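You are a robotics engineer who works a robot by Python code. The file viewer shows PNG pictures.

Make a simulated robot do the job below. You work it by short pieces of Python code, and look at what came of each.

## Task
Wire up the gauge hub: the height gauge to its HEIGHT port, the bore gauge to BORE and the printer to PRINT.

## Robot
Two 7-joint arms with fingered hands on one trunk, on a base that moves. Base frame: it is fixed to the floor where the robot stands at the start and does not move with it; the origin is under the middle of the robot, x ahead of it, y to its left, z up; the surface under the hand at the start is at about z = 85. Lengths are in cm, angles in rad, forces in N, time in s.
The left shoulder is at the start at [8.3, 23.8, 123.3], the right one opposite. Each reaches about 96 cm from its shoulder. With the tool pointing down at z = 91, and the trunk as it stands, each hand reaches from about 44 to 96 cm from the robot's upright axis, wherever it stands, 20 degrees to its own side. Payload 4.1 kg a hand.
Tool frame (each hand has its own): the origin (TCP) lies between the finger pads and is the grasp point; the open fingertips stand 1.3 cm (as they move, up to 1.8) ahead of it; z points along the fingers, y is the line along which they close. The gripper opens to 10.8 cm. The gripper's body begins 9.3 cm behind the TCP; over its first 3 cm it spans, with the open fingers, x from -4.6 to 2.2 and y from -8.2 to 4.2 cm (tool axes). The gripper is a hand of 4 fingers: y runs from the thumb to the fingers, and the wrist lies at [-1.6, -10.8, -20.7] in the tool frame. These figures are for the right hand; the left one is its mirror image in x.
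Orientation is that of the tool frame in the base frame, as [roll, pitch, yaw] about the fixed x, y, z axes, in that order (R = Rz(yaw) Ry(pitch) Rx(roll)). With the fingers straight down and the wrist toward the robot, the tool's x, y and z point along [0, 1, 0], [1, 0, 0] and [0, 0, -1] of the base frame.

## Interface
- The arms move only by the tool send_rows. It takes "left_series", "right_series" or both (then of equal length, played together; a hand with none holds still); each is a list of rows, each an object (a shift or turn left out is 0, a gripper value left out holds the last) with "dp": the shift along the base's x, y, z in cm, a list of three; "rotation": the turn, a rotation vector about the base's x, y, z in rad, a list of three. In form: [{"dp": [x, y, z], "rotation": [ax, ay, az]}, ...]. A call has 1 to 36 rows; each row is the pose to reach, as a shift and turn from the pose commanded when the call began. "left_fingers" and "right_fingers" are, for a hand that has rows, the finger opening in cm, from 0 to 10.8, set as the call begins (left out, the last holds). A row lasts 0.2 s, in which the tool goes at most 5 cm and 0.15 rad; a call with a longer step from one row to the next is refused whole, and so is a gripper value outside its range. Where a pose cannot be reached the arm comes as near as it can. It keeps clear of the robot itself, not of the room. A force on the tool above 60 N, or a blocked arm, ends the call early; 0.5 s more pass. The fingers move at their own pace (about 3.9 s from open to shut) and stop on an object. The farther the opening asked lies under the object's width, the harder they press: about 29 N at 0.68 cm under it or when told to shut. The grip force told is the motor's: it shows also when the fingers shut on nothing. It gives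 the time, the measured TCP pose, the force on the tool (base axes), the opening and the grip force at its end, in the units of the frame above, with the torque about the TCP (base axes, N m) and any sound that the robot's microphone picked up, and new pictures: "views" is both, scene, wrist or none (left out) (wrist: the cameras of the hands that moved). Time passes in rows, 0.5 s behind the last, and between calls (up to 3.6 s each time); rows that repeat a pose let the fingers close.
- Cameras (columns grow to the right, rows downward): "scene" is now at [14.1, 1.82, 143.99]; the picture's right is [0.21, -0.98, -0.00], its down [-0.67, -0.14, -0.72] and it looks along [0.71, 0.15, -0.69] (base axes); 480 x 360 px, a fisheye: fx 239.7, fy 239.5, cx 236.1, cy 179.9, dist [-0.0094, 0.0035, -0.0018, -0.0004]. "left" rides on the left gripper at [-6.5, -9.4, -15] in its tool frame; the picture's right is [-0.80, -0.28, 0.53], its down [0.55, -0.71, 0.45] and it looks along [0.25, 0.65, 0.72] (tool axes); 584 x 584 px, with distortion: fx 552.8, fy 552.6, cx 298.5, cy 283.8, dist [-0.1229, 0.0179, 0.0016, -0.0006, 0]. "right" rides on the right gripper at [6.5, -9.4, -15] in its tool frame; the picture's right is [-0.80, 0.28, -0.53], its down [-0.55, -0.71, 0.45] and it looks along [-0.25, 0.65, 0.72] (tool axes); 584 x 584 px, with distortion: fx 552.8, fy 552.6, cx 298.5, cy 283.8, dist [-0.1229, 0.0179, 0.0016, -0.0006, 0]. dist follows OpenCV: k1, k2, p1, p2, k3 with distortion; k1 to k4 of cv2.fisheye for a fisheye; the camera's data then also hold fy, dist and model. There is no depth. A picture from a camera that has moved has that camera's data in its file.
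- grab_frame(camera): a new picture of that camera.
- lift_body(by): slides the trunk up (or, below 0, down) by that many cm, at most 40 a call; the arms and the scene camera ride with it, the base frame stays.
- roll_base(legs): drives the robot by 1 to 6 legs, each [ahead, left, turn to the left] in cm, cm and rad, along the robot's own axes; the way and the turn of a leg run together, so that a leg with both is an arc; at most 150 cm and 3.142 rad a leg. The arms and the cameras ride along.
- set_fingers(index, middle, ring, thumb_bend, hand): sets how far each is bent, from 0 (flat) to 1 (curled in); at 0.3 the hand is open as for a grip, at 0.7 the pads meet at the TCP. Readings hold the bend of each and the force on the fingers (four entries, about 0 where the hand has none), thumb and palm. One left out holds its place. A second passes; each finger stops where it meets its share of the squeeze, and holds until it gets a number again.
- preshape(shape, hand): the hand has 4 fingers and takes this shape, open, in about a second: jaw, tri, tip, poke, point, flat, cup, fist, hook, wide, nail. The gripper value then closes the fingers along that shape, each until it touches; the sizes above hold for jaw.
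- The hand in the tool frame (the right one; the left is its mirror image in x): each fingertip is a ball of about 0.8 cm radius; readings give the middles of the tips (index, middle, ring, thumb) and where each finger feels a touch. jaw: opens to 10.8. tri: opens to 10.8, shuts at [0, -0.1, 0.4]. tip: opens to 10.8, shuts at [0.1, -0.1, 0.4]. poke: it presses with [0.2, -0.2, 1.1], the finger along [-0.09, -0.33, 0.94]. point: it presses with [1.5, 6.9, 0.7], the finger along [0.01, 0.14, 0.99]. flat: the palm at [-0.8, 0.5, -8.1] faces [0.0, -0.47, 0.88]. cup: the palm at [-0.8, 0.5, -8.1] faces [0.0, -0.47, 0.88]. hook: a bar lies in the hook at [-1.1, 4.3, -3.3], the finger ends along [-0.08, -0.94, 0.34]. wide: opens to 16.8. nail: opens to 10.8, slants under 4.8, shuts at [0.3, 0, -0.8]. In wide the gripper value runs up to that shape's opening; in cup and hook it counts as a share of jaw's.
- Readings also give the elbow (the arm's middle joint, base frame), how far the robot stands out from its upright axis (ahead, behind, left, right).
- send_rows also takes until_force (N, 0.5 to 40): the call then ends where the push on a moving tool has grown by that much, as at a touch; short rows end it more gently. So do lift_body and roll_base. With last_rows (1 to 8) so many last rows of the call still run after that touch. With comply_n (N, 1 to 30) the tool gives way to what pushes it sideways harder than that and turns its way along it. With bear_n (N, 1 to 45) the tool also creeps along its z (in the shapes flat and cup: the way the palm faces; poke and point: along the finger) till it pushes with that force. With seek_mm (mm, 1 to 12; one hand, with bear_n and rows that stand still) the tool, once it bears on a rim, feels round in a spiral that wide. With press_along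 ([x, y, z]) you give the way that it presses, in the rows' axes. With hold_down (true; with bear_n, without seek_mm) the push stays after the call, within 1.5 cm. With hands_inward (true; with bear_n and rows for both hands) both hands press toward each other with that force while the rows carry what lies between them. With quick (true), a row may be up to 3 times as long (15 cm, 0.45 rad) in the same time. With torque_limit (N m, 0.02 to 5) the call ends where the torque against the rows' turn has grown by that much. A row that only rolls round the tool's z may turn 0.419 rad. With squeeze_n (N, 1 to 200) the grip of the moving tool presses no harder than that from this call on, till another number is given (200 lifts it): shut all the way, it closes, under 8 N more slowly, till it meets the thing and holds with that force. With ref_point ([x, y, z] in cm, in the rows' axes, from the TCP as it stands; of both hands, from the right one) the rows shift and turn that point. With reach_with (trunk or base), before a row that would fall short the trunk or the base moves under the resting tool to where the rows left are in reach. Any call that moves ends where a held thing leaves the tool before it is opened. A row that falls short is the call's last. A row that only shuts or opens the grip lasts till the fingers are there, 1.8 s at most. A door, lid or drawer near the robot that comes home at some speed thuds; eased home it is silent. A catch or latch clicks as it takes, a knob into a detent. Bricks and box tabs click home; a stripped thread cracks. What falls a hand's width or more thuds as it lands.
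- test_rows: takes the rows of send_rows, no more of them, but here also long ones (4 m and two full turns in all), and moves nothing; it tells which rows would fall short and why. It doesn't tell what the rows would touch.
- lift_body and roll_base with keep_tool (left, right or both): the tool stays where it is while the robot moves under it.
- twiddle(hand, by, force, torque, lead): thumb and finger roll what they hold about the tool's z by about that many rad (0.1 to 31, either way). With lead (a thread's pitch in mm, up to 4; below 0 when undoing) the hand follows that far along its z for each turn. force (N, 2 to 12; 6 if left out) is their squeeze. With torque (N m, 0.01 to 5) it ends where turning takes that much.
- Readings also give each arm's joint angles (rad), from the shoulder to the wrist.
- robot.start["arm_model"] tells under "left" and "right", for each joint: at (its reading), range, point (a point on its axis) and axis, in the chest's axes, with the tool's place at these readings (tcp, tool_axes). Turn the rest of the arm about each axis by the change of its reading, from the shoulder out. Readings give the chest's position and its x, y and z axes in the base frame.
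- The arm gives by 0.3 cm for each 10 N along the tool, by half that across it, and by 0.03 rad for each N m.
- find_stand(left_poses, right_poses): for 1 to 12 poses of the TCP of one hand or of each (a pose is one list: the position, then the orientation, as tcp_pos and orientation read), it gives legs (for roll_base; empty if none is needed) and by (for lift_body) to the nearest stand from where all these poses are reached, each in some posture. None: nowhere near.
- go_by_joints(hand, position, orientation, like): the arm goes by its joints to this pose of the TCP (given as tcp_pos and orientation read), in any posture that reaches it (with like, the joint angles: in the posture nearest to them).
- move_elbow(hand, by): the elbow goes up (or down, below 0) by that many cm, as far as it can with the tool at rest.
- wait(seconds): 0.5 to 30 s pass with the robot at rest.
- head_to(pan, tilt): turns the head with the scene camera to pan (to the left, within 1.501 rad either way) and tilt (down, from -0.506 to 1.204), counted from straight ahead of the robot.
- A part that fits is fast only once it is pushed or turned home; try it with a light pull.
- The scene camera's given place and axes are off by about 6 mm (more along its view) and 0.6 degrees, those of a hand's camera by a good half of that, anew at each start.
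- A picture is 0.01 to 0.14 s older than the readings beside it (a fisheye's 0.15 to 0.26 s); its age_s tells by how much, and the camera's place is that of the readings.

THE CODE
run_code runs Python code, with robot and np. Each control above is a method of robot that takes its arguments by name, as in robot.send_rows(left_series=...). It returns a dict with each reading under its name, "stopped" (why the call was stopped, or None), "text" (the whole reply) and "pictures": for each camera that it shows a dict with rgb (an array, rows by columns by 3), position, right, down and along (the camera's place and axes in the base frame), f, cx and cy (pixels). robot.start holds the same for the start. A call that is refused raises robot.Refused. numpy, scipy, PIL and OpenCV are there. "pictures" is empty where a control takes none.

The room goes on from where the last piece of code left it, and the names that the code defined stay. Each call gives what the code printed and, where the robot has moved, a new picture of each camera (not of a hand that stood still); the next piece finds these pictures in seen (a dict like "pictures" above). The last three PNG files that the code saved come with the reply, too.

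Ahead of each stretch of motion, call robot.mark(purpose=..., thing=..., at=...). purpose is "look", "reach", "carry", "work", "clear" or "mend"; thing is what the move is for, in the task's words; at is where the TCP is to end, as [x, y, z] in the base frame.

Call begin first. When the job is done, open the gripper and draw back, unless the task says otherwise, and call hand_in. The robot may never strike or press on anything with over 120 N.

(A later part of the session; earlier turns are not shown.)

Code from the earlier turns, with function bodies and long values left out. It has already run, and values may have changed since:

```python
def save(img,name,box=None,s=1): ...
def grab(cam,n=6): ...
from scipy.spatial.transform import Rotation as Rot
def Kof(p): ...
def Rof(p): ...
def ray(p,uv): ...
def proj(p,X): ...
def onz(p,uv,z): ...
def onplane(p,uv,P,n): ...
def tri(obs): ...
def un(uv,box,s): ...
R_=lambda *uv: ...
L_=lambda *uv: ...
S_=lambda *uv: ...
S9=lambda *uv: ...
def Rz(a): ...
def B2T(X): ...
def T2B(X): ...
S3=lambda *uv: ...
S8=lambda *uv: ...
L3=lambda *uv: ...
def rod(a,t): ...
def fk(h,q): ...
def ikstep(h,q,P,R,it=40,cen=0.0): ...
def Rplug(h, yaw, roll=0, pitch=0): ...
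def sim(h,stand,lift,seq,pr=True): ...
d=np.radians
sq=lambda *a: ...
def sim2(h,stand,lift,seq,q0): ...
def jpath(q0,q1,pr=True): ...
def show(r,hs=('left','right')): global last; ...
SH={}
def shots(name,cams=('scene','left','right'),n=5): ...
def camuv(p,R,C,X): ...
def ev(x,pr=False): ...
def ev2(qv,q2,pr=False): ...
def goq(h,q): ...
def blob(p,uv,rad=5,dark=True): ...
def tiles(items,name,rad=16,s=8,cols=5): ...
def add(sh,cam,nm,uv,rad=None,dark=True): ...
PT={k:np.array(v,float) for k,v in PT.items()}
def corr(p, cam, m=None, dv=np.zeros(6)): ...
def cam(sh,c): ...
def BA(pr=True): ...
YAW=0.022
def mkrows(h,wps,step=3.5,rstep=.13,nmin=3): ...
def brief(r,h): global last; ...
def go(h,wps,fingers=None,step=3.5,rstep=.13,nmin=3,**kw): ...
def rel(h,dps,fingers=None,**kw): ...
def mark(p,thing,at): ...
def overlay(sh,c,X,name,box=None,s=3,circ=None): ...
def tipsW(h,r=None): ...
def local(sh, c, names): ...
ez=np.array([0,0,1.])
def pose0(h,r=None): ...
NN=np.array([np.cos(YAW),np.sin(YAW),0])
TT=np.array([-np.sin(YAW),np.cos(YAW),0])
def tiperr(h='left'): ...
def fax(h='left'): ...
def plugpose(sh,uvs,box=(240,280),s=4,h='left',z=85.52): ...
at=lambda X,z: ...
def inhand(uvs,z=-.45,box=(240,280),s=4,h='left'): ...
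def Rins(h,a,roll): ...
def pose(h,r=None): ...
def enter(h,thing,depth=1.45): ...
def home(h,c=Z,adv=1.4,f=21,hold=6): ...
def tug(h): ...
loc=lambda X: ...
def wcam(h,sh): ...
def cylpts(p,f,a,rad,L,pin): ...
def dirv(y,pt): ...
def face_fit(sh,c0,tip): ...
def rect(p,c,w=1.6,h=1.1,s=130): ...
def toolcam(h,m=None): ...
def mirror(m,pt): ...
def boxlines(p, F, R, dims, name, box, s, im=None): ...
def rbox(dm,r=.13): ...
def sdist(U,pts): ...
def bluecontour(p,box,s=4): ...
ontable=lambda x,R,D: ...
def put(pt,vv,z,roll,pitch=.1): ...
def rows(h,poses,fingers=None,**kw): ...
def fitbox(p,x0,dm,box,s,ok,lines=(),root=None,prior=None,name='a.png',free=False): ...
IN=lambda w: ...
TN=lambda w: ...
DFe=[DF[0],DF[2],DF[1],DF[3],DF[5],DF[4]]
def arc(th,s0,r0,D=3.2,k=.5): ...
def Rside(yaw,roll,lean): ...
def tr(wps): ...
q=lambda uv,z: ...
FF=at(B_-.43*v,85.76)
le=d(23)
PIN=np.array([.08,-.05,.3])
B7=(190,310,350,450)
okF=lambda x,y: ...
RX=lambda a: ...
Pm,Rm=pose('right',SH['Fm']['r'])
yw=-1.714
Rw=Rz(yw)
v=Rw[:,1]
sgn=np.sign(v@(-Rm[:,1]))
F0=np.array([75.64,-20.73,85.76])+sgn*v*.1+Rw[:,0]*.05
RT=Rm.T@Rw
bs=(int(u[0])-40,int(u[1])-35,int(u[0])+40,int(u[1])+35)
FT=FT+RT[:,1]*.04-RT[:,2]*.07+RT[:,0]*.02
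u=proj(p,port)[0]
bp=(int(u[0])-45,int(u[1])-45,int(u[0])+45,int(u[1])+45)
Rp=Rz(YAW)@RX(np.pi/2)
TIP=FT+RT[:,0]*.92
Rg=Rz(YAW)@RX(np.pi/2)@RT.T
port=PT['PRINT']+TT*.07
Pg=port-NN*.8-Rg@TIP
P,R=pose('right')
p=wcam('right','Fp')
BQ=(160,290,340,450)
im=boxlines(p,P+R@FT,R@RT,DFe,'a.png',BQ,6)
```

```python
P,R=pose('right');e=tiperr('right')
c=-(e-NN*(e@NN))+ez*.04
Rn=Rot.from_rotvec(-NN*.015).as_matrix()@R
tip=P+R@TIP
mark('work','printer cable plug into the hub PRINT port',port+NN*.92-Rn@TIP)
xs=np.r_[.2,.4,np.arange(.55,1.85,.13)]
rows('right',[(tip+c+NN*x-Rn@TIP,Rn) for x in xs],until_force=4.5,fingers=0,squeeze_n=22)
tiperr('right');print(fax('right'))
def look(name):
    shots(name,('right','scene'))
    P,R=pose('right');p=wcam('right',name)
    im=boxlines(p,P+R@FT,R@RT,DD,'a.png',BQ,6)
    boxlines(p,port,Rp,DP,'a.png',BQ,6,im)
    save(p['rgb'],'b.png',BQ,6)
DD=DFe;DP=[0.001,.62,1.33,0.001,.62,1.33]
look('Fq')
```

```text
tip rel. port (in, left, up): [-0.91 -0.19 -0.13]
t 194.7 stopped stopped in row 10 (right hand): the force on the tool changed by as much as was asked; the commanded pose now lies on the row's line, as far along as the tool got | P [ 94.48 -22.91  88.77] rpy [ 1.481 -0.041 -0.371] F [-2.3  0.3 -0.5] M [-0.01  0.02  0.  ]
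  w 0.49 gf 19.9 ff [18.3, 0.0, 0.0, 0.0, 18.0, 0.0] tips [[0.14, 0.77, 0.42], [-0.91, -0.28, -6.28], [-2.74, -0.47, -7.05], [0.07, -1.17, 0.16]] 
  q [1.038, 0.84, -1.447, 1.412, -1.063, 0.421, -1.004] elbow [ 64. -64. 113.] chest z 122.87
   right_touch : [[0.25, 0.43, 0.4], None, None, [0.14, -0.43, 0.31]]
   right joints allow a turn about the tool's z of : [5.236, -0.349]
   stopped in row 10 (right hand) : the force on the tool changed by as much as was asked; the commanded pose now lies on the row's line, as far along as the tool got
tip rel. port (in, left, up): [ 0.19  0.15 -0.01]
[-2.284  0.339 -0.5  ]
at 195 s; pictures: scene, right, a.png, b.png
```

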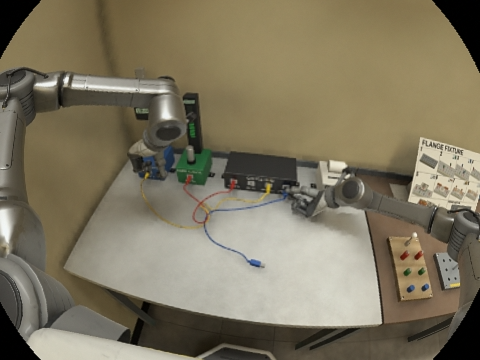

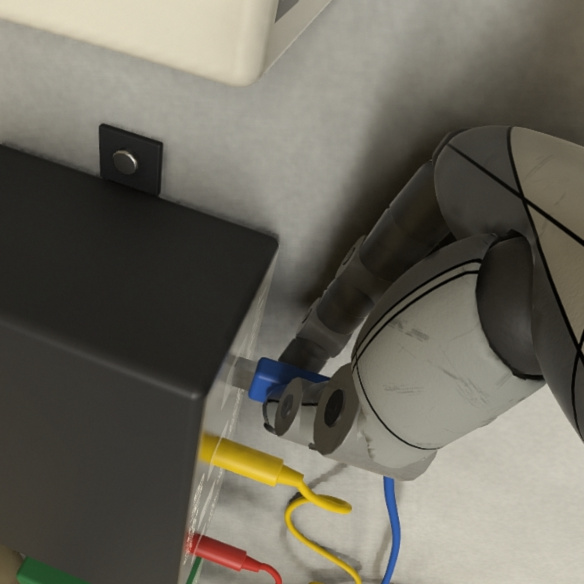

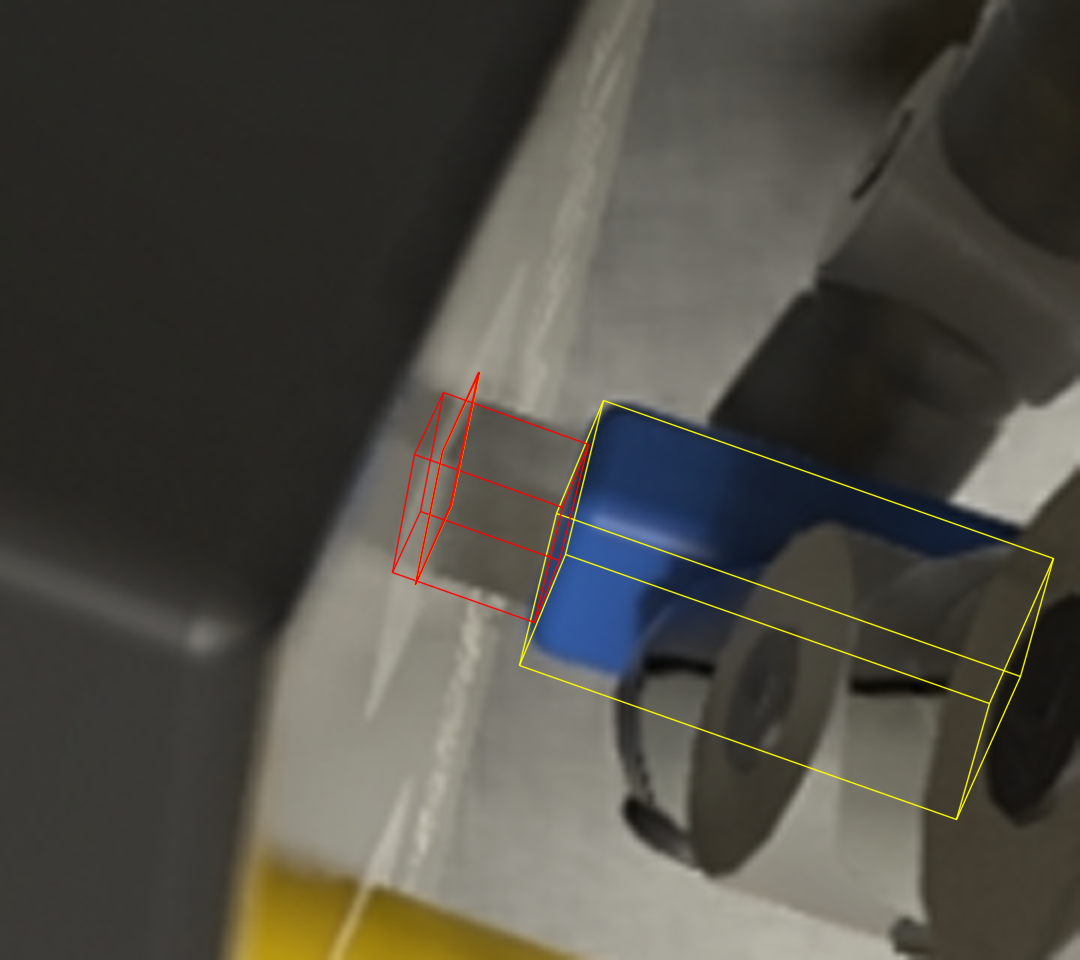

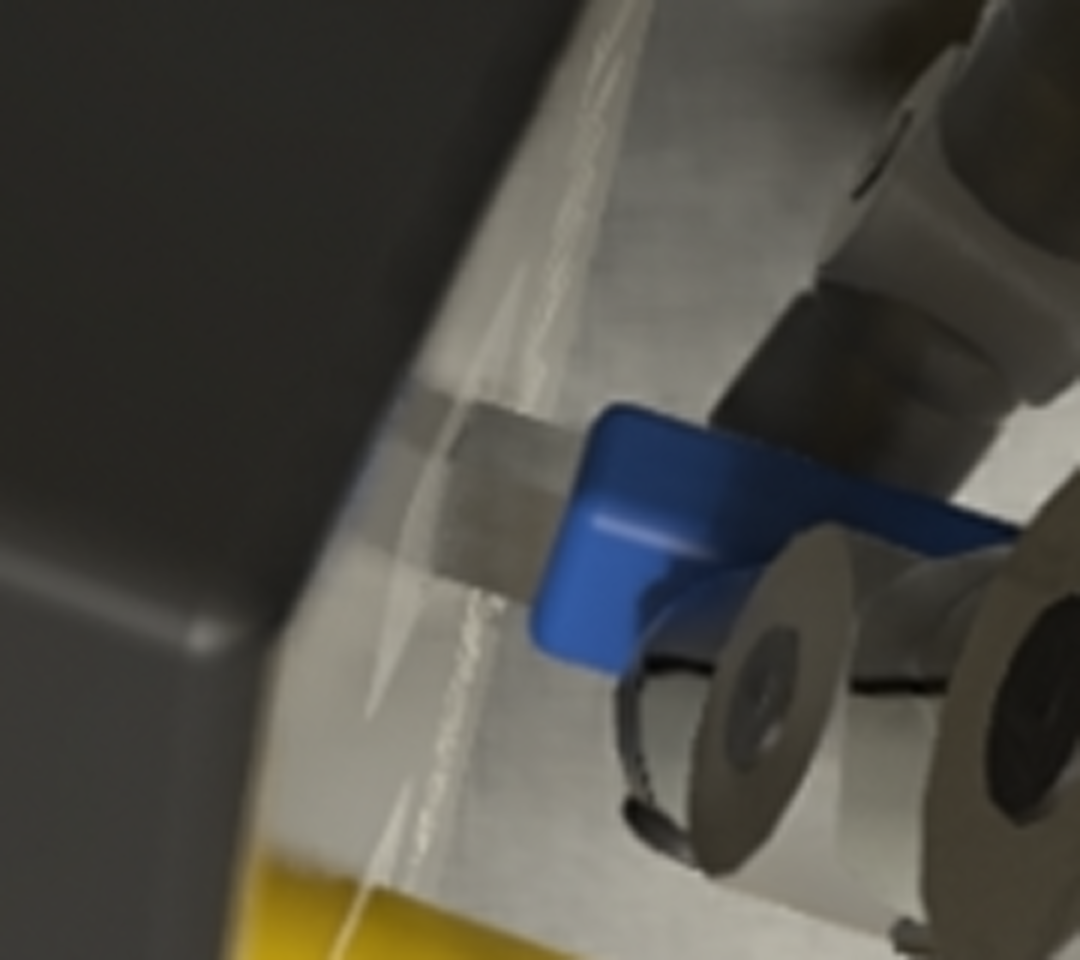

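```python
rel('right',[NN*x for x in np.arange(.1,1.21,.1)],until_force=11,fingers=0,squeeze_n=27)
tiperr('right');print(fax('right'));look('Fr')
```

```text
t 197.3 stopped stopped in row 11 (right hand): the force on the tool changed by as much as was asked; the commanded pose now lies on the row's line, as far along as the tool got | P [ 94.88 -22.95  88.77] rpy [ 1.481 -0.039 -0.363] F [-4.7 -0.2  0.7] M [ 0.02  0.03 -0.03]
  w 0.41 gf 26.6 ff [24.8, 0.1, 0.0, 0.0, 25.8, 0.0] tips [[0.07, 0.88, 0.4], [-0.91, -0.28, -6.28], [-2.74, -0.47, -7.05], [0.14, -0.95, 0.23]] 
  q [1.033, 0.831, -1.435, 1.396, -1.052, 0.438, -1.023] elbow [ 64. -64. 112.] chest z 122.85
   right_touch : [[0.08, 0.41, 0.38], None, None, [0.08, -0.53, 0.34]]
   right joints allow a turn about the tool's z of : [4.887, -0.349]
   stopped in row 11 (right hand) : the force on the tool changed by as much as was asked; the commanded pose now lies on the row's line, as far along as the tool got
tip rel. port (in, left, up): [ 0.59  0.12 -0.01]
[-4.753 -0.101  0.7  ]
at 197 s; pictures: scene, a.png, b.png
```

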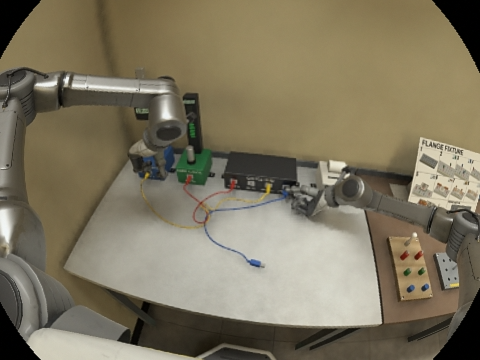

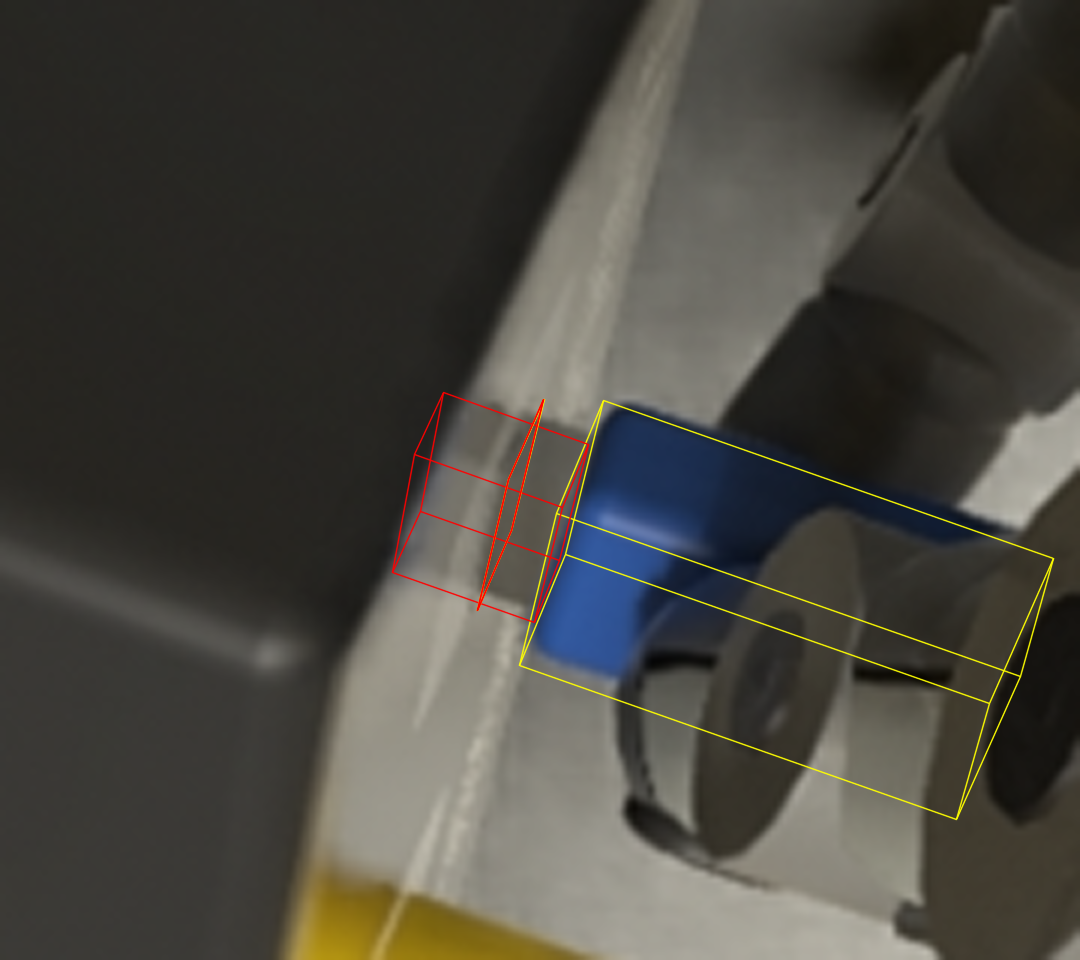

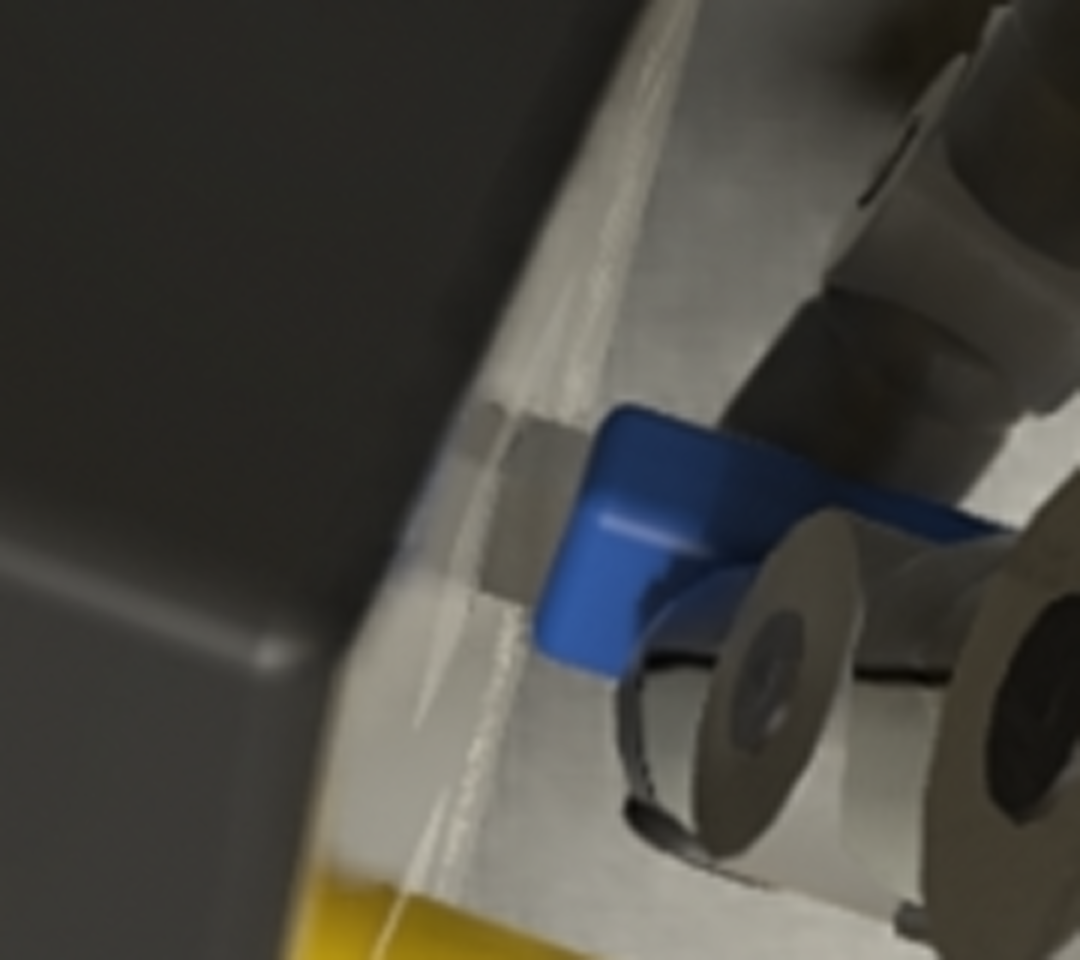

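```python
home('right',adv=.8,f=20,hold=6);print(fax('right'));look('Fs')
```

```text
t 200.4 stopped None | P [ 95.33 -22.89  88.79] rpy [ 1.48  -0.036 -0.365] F [-20.2  -1.5   3.8] M [ 0.02 -0.01  0.09]
  w 0.41 gf 26.9 ff [23.4, 0.1, 0.0, 0.0, 27.5, 0.0] tips [[0.07, 0.88, 0.4], [-0.91, -0.28, -6.28], [-2.74, -0.47, -7.05], [0.05, -1.03, 0.26]] 
  q [1.03, 0.817, -1.419, 1.363, -1.038, 0.463, -1.044] elbow [ 64. -63. 112.] chest z 122.92
   left_mean force : [-0.08, 0.35, -0.06]
   right_mean force : [-20.3, -6.23, 2.91]
   right_touch : [[0.04, 0.32, 0.41], None, None, [0.08, -0.66, 0.3]]
   right joints allow a turn about the tool's z of : [1.745, -0.349]
   heard : snap
tip rel. port (in, left, up): [ 1.04  0.16 -0.01]
[-21.191  -1.353   2.91 ]
at 200 s; pictures: scene, right, a.png, b.png
```

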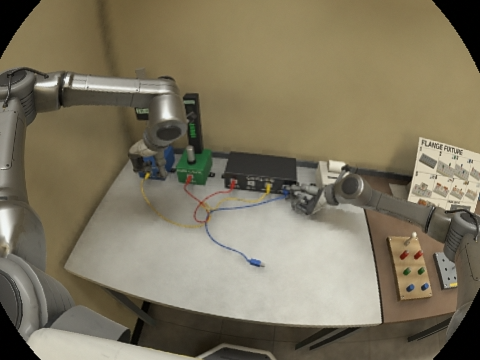

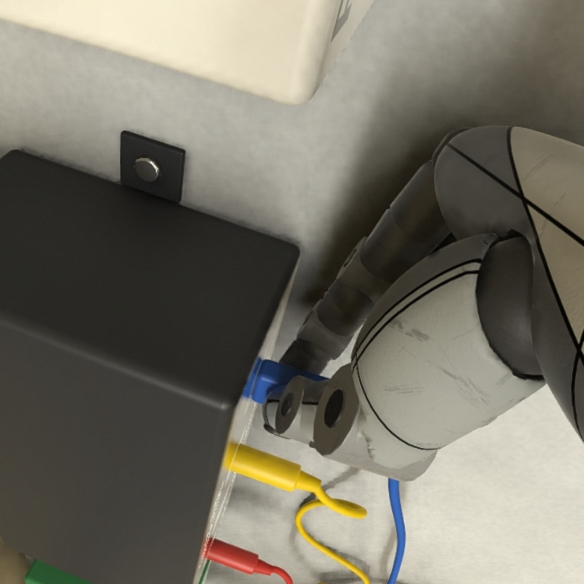

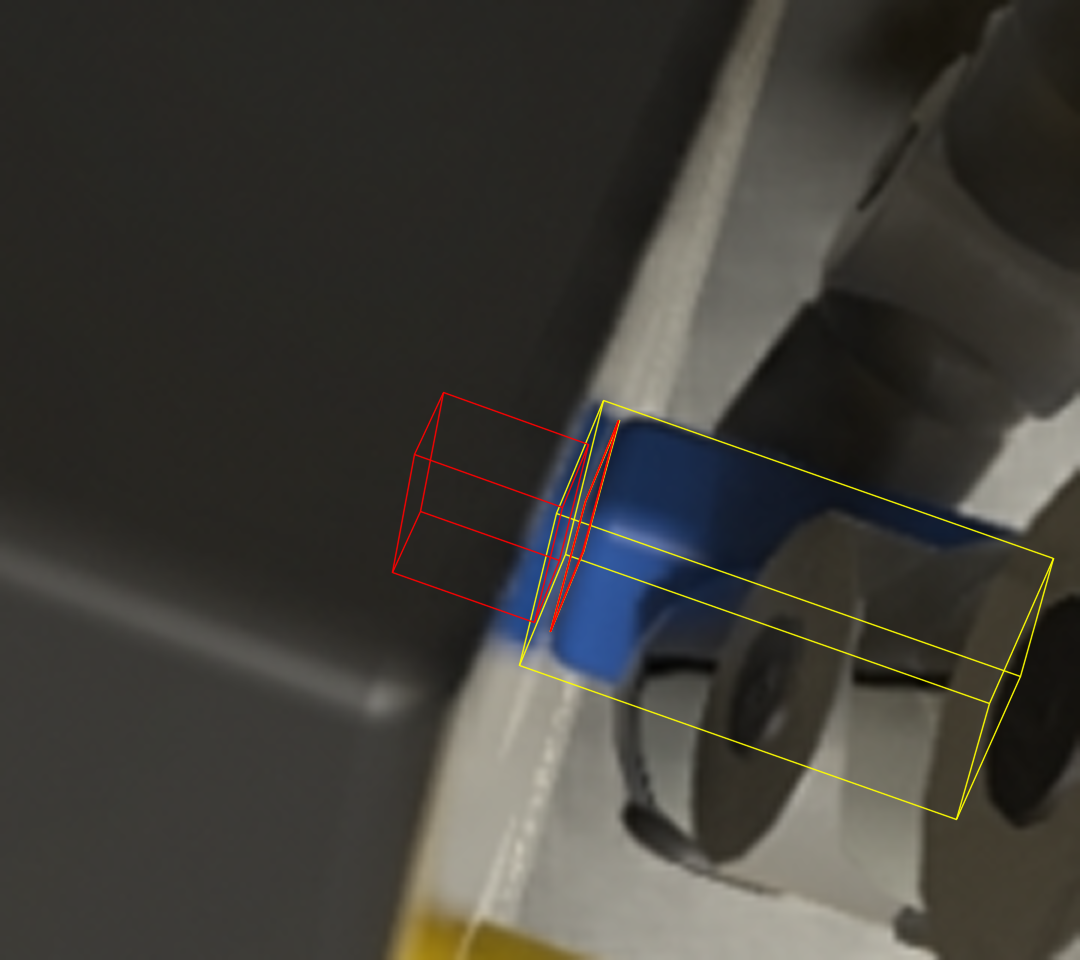

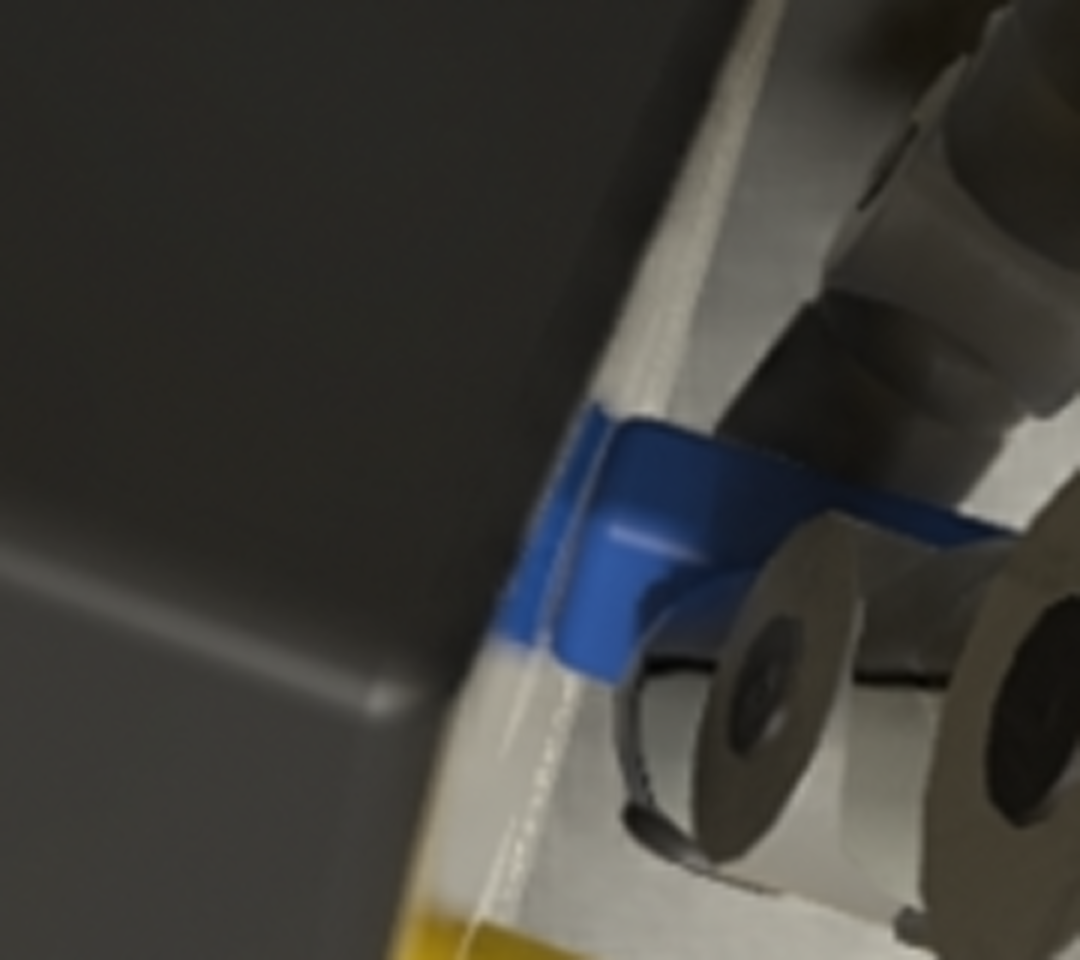

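```python
P,R=pose('right');mark('work','light pull on the plug in the hub PRINT port',P-NN*.2)
print(tug('right'));look('Ft')
p=cam('Ft','scene');save(p['rgb'],'c.png',(130,150,350,290),5)
```

```text
t 201.5 stopped None | P [ 95.18 -22.94  88.76] rpy [ 1.48  -0.038 -0.373] F [-1.2 -1.9  1.1] M [0.03 0.   0.02]
  w 0.37 gf 26.8 ff [25.0, 0.0, 0.0, 0.1, 26.2, 0.0] tips [[0.07, 0.88, 0.4], [-0.91, -0.28, -6.28], [-2.74, -0.47, -7.05], [0.05, -1.03, 0.26]] 
  q [1.037, 0.827, -1.433, 1.388, -1.054, 0.438, -1.014] elbow [ 64. -64. 112.] chest z 122.93
   right_touch : [[0.07, 0.45, 0.45], None, None, [0.16, -0.52, 0.27]]
   right joints allow a turn about the tool's z of : [5.236, -0.349]
t 202.4 stopped None | P [ 95.14 -22.92  88.79] rpy [ 1.481 -0.037 -0.373] F [ 2.  -1.6  0.1] M [-0.02  0.05  0.02]
  w 0.37 gf 26.6 ff [25.3, 0.1, 0.1, 0.0, 25.3, 0.1] tips [[0.19, 0.76, 0.42], [-0.91, -0.28, -6.28], [-2.74, -0.47, -7.05], [0.09, -0.97, 0.23]] 
  q [1.038, 0.831, -1.435, 1.393, -1.058, 0.436, -1.009] elbow [ 64. -64. 112.] chest z 122.88
   right_touch : [[0.23, 0.38, 0.42], None, None, [0.13, -0.51, 0.26]]
   right joints allow a turn about the tool's z of : [4.363, -0.349]
tip rel. port (in, left, up): [0.85 0.11 0.01]
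[ 1.982 -1.603  0.1  ]
at 202 s; pictures: scene, a.png, b.png, c.png
```

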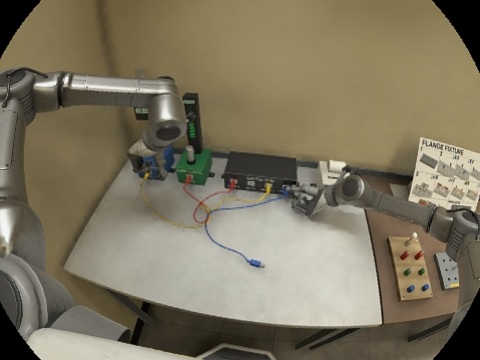

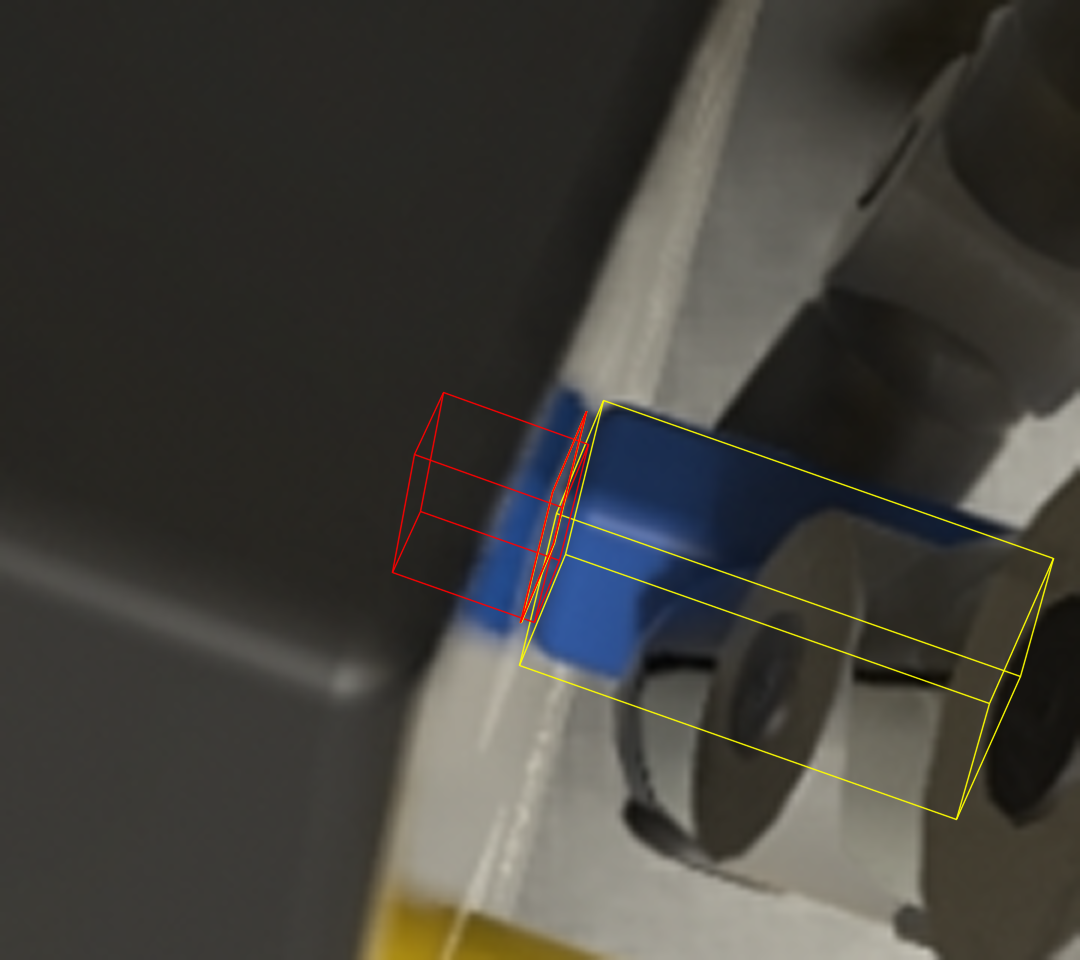

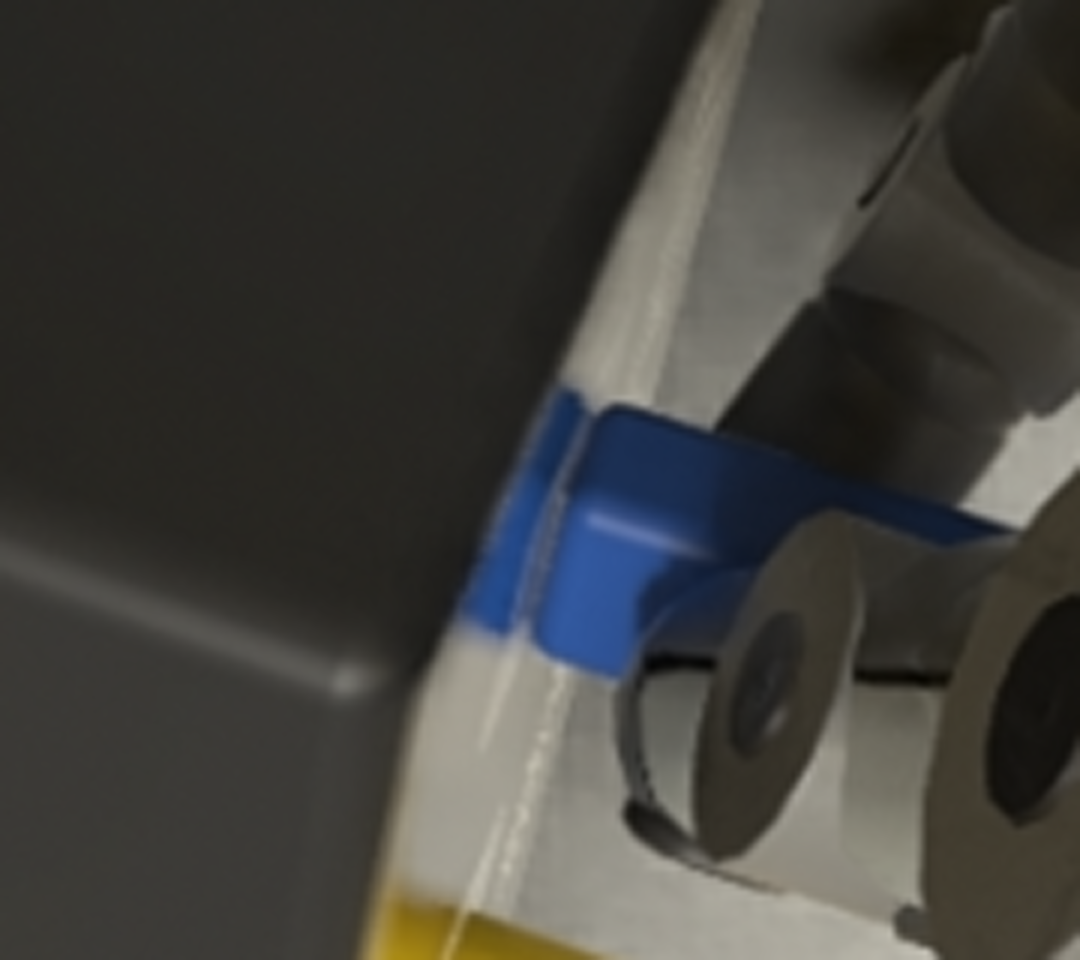

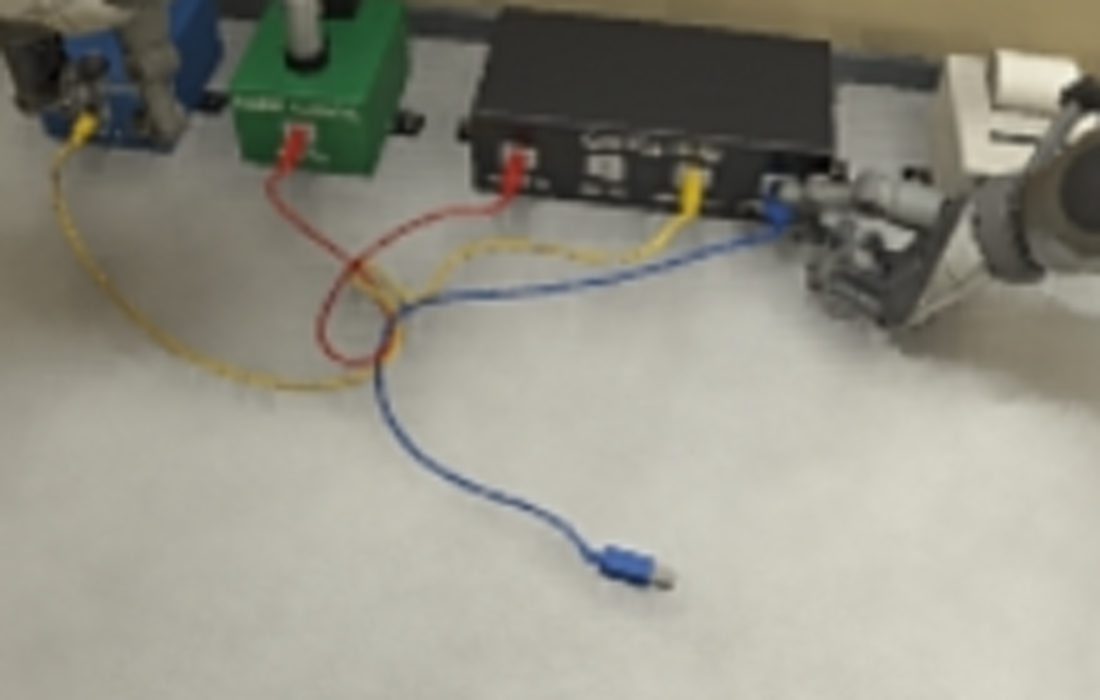

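```python
print(PIN,le)
DNe=[2.8,1.2,1.6,1.2,.75,1.15]
yN=d(-108);RN=Rz(yN)
FN=np.array([70.13,-16.48,85.77])-RN[:,1]*.6
p=cam('Ft','scene');bs=(230,245,280,280)
boxlines(p,FN,RN,DNe,'a.png',bs,18)
for k in SH:
    if 'right' in SH[k] and k.startswith('F'):
        q=wcam('right',k);c=(FN-q['position'])@q['along'];print(k,proj(q,FN).round(0),c.round(0))
```

```text
[ 0.08 -0.05  0.3 ] 0.4014257279586958
Fa [[-149.  754.]] 17.0
Fb [[326. 343.]] 26.0
Fc [[376. 281.]] 25.0
Fd [[376. 265.]] 25.0
Fe [[380. 241.]] 26.0
Ff [[380. 247.]] 26.0
Fg [[376. 252.]] 27.0
Fh [[371. 255.]] 25.0
Fi [[410. 241.]] 22.0
Fj [[410. 276.]] 22.0
Fk [[404. 249.]] 23.0
Fl [[363. 315.]] 25.0
Fm [[381. 285.]] 24.0
Fn [[638. 469.]] 29.0
Fo [[638. 469.]] 29.0
Fp [[722. 564.]] 25.0
Fq [[746. 570.]] 25.0
Fr [[747. 572.]] 25.0
Fs [[755. 571.]] 25.0
Ft [[756. 570.]] 25.0
at 202 s; pictures: a.png
```

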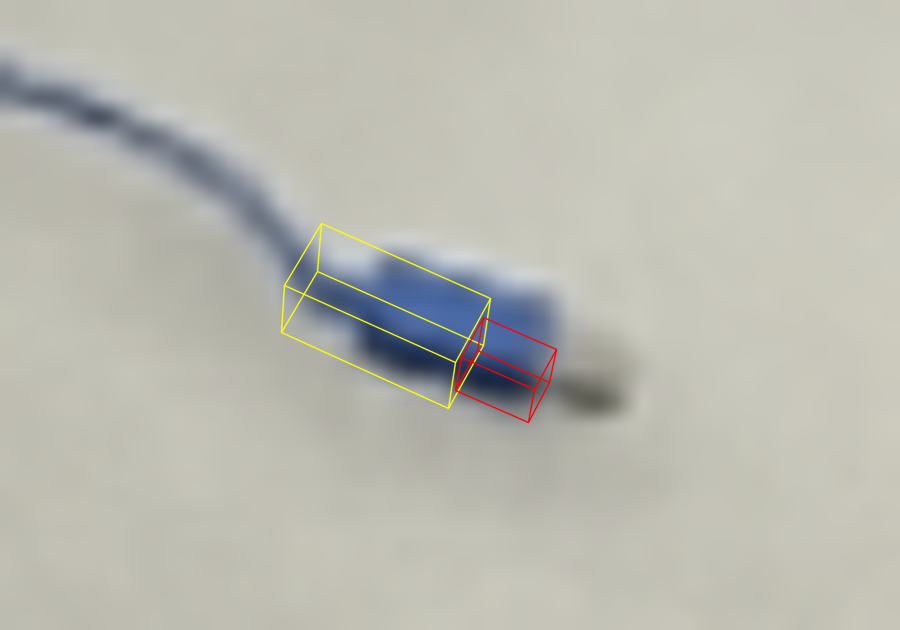

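```python
shots('Fu',('scene',),n=12)
p=cam('Fu','scene')
a=onz(p,un((545,347),bs,18),85.77);b=onz(p,un((372,298),bs,18),85.77);print(a,b,np.linalg.norm(a-b))
yN=np.arctan2(*(a-b)[1::-1]);print(np.degrees(yN));RN=Rz(yN);FN=a
boxlines(p,FN,RN,DNe,'a.png',bs,18)
save(p['rgb'],'b.png',bs,18)
Rh=Rside(yN,-.09,le);Cn=FN-RN[:,0]*1.5;Ph=np.r_[Cn[:2],89.3]-Rh@PIN
P,R=pose('right')
W=[(P-R[:,2]*3.2,R),(P-R[:,2]*4+np.array([-3,0,4]),Rot.from_rotvec(.12*Rot.from_matrix(Rh@R.T).as_rotvec()).as_matrix()@R),(Ph,Rh)]
tr(W);print(Ph,Rot.from_matrix(Rh@R.T).as_rotvec())
```

```text
[ 69.842 -17.398  85.77 ] [ 70.26  -14.734  85.77 ] 2.6971517855016645
-98.92669344552618
every row is in reach
[ 0.99  0.89 -1.4   1.42 -1.03  0.46 -1.07] 0.0 elbow [ 63. -66. 112.] wrist [ 85. -43. 102.]
[ 1.38  0.99 -1.76  1.65 -1.26  0.41 -0.37] 0.0 elbow [ 65. -65. 125.] wrist [ 81. -41. 109.]
[ 1.66  0.17 -2.07  1.16 -0.56  1.52  1.14] 0.0 elbow [ 73. -35. 125.] wrist [ 84.  -8. 107.]
[ 70.077 -15.723  89.548] [-1.148  1.305 -1.346]
at 202 s; pictures: scene, a.png, b.png
```

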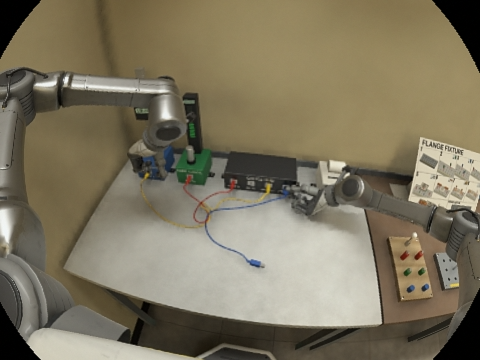

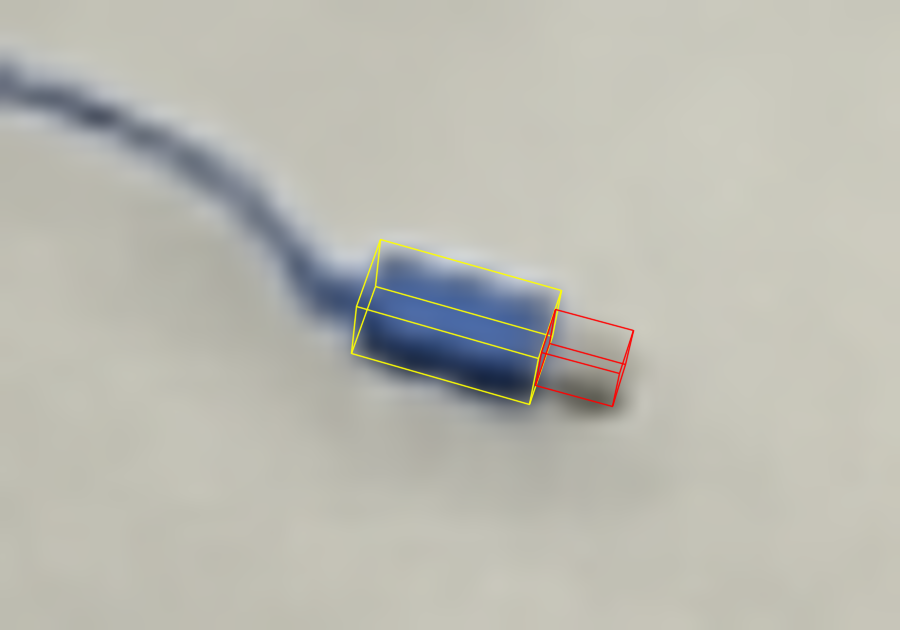

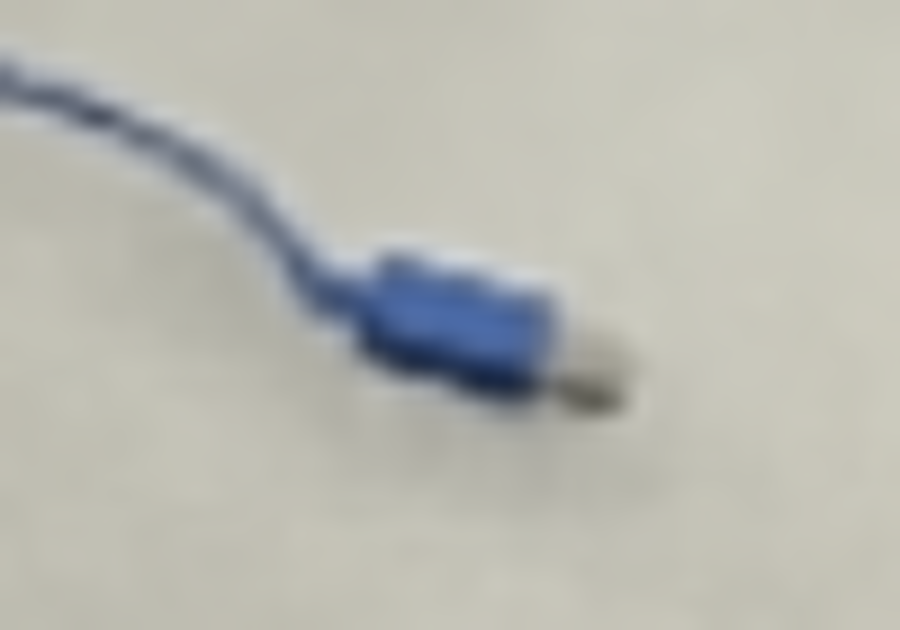

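```python
P,R=pose('right');mark('clear','plug in the hub PRINT port',P-R[:,2]*3.2)
rel('right',[NN*.1-TT*.03]*3,fingers=2.1)
print(tipsW('right').round(2))
if last['right_grasp_force']<3 and np.linalg.norm(fax('right'))<6 and last['right_grip_width']>1.6:
    P,R=pose('right')
    W=[(P-R[:,2]*3.0+ez*.1,R),(P-R[:,2]*4+np.array([-3,0,4]),Rot.from_rotvec(.12*Rot.from_matrix(Rh@R.T).as_rotvec()).as_matrix()@R),(Ph+np.array([3,-2,3.5]),Rot.from_rotvec(.88*Rot.from_matrix(Rh@R.T).as_rotvec()).as_matrix()@R),(Ph,Rh)]
    rr=mkrows('right',W);print(len(rr));print(np.array([B2T(r['dp']) for r in rr]).round(2)[:8])
```

```text
t 203.5 stopped None | P [ 95.09 -22.77  88.87] rpy [ 1.482 -0.038 -0.372] F [-0.4  1.3  2.9] M [-0.09  0.01  0.01]
  w 2.29 gf 0.0 ff [4.1, 0.0, 0.0, 0.1, 0.0, 0.0] tips [[0.09, 1.42, 0.34], [-0.87, -0.34, -6.15], [-2.65, -0.7, -6.71], [-0.04, -1.9, 0.16]] 
  q [1.04, 0.831, -1.436, 1.396, -1.059, 0.435, -1.005] elbow [ 64. -64. 113.] chest z 122.92
   left_mean force : [0.24, -0.05, 0.09]
   right_mean force : [1.05, -0.09, 0.77]
   right_touch : [[0.29, 4.13, -3.69], None, None, None]
   right joints allow a turn about the tool's z of : [4.363, -0.349]
[[ 95.3  -22.63  87.43]
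 [ 92.03 -28.12  89.72]
 [ 90.17 -27.96  90.06]
 [ 95.1  -22.42  90.74]]
23
[[-0.34 -1.16  0.05]
 [-1.08 -2.77  0.36]
 [-2.43 -3.38  2.02]
 [-3.9  -3.68  4.07]
 [-5.21 -3.68  4.36]
 [-6.47 -3.55  4.36]
 [-7.68 -3.29  4.35]
 [-8.87 -2.93  4.35]]
at 203 s; pictures: scene, right
```

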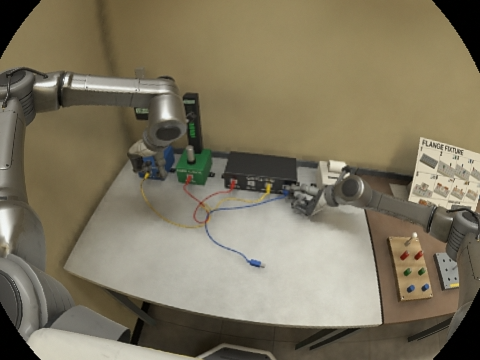

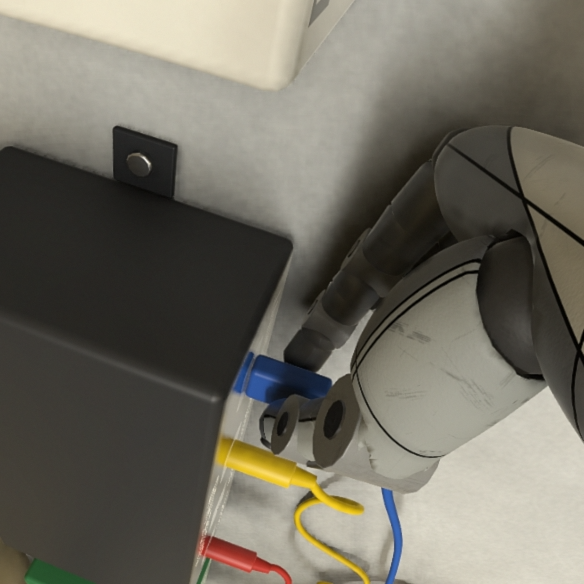

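```python
W[0]=(P-R[:,2]*3.2+ez*.45,R)
mark('reach','printer-end plug of the printer cable',Ph)
go('right',W)
shots('Na',('right','scene'))
p=wcam('right','Na');u=proj(p,FN)[0];print(u)
BN=(int(u[0])-60,int(u[1])-65,int(u[0])+100,int(u[1])+75);print(BN)
boxlines(p,FN,RN,DNe,'a.png',BN,7);save(p['rgb'],'b.png',BN,7)
```

```text
t 208.6 stopped None | P [ 70.15 -15.96  89.36] rpy [-0.107 -0.399 -1.685] F [-0.7  0.6 -0.4] M [ 0.03 -0.04 -0.03]
  w 2.02 gf 0.0 ff [0.0, 0.0, 0.0, 0.1, 0.1, 0.0] tips [[-0.01, 1.79, 0.46], [-0.92, -0.38, -5.13], [-2.72, -0.76, -6.0], [-0.05, -1.98, 0.34]] 
  q [1.665, 0.175, -2.08, 1.189, -0.559, 1.501, 1.14] elbow [ 73. -35. 125.] chest z 123.02
   right joints allow a turn about the tool's z of : [1.92, -1.571]
[250.143 420.23 ]
(190, 355, 350, 495)
at 209 s; pictures: scene, right, a.png, b.png
```

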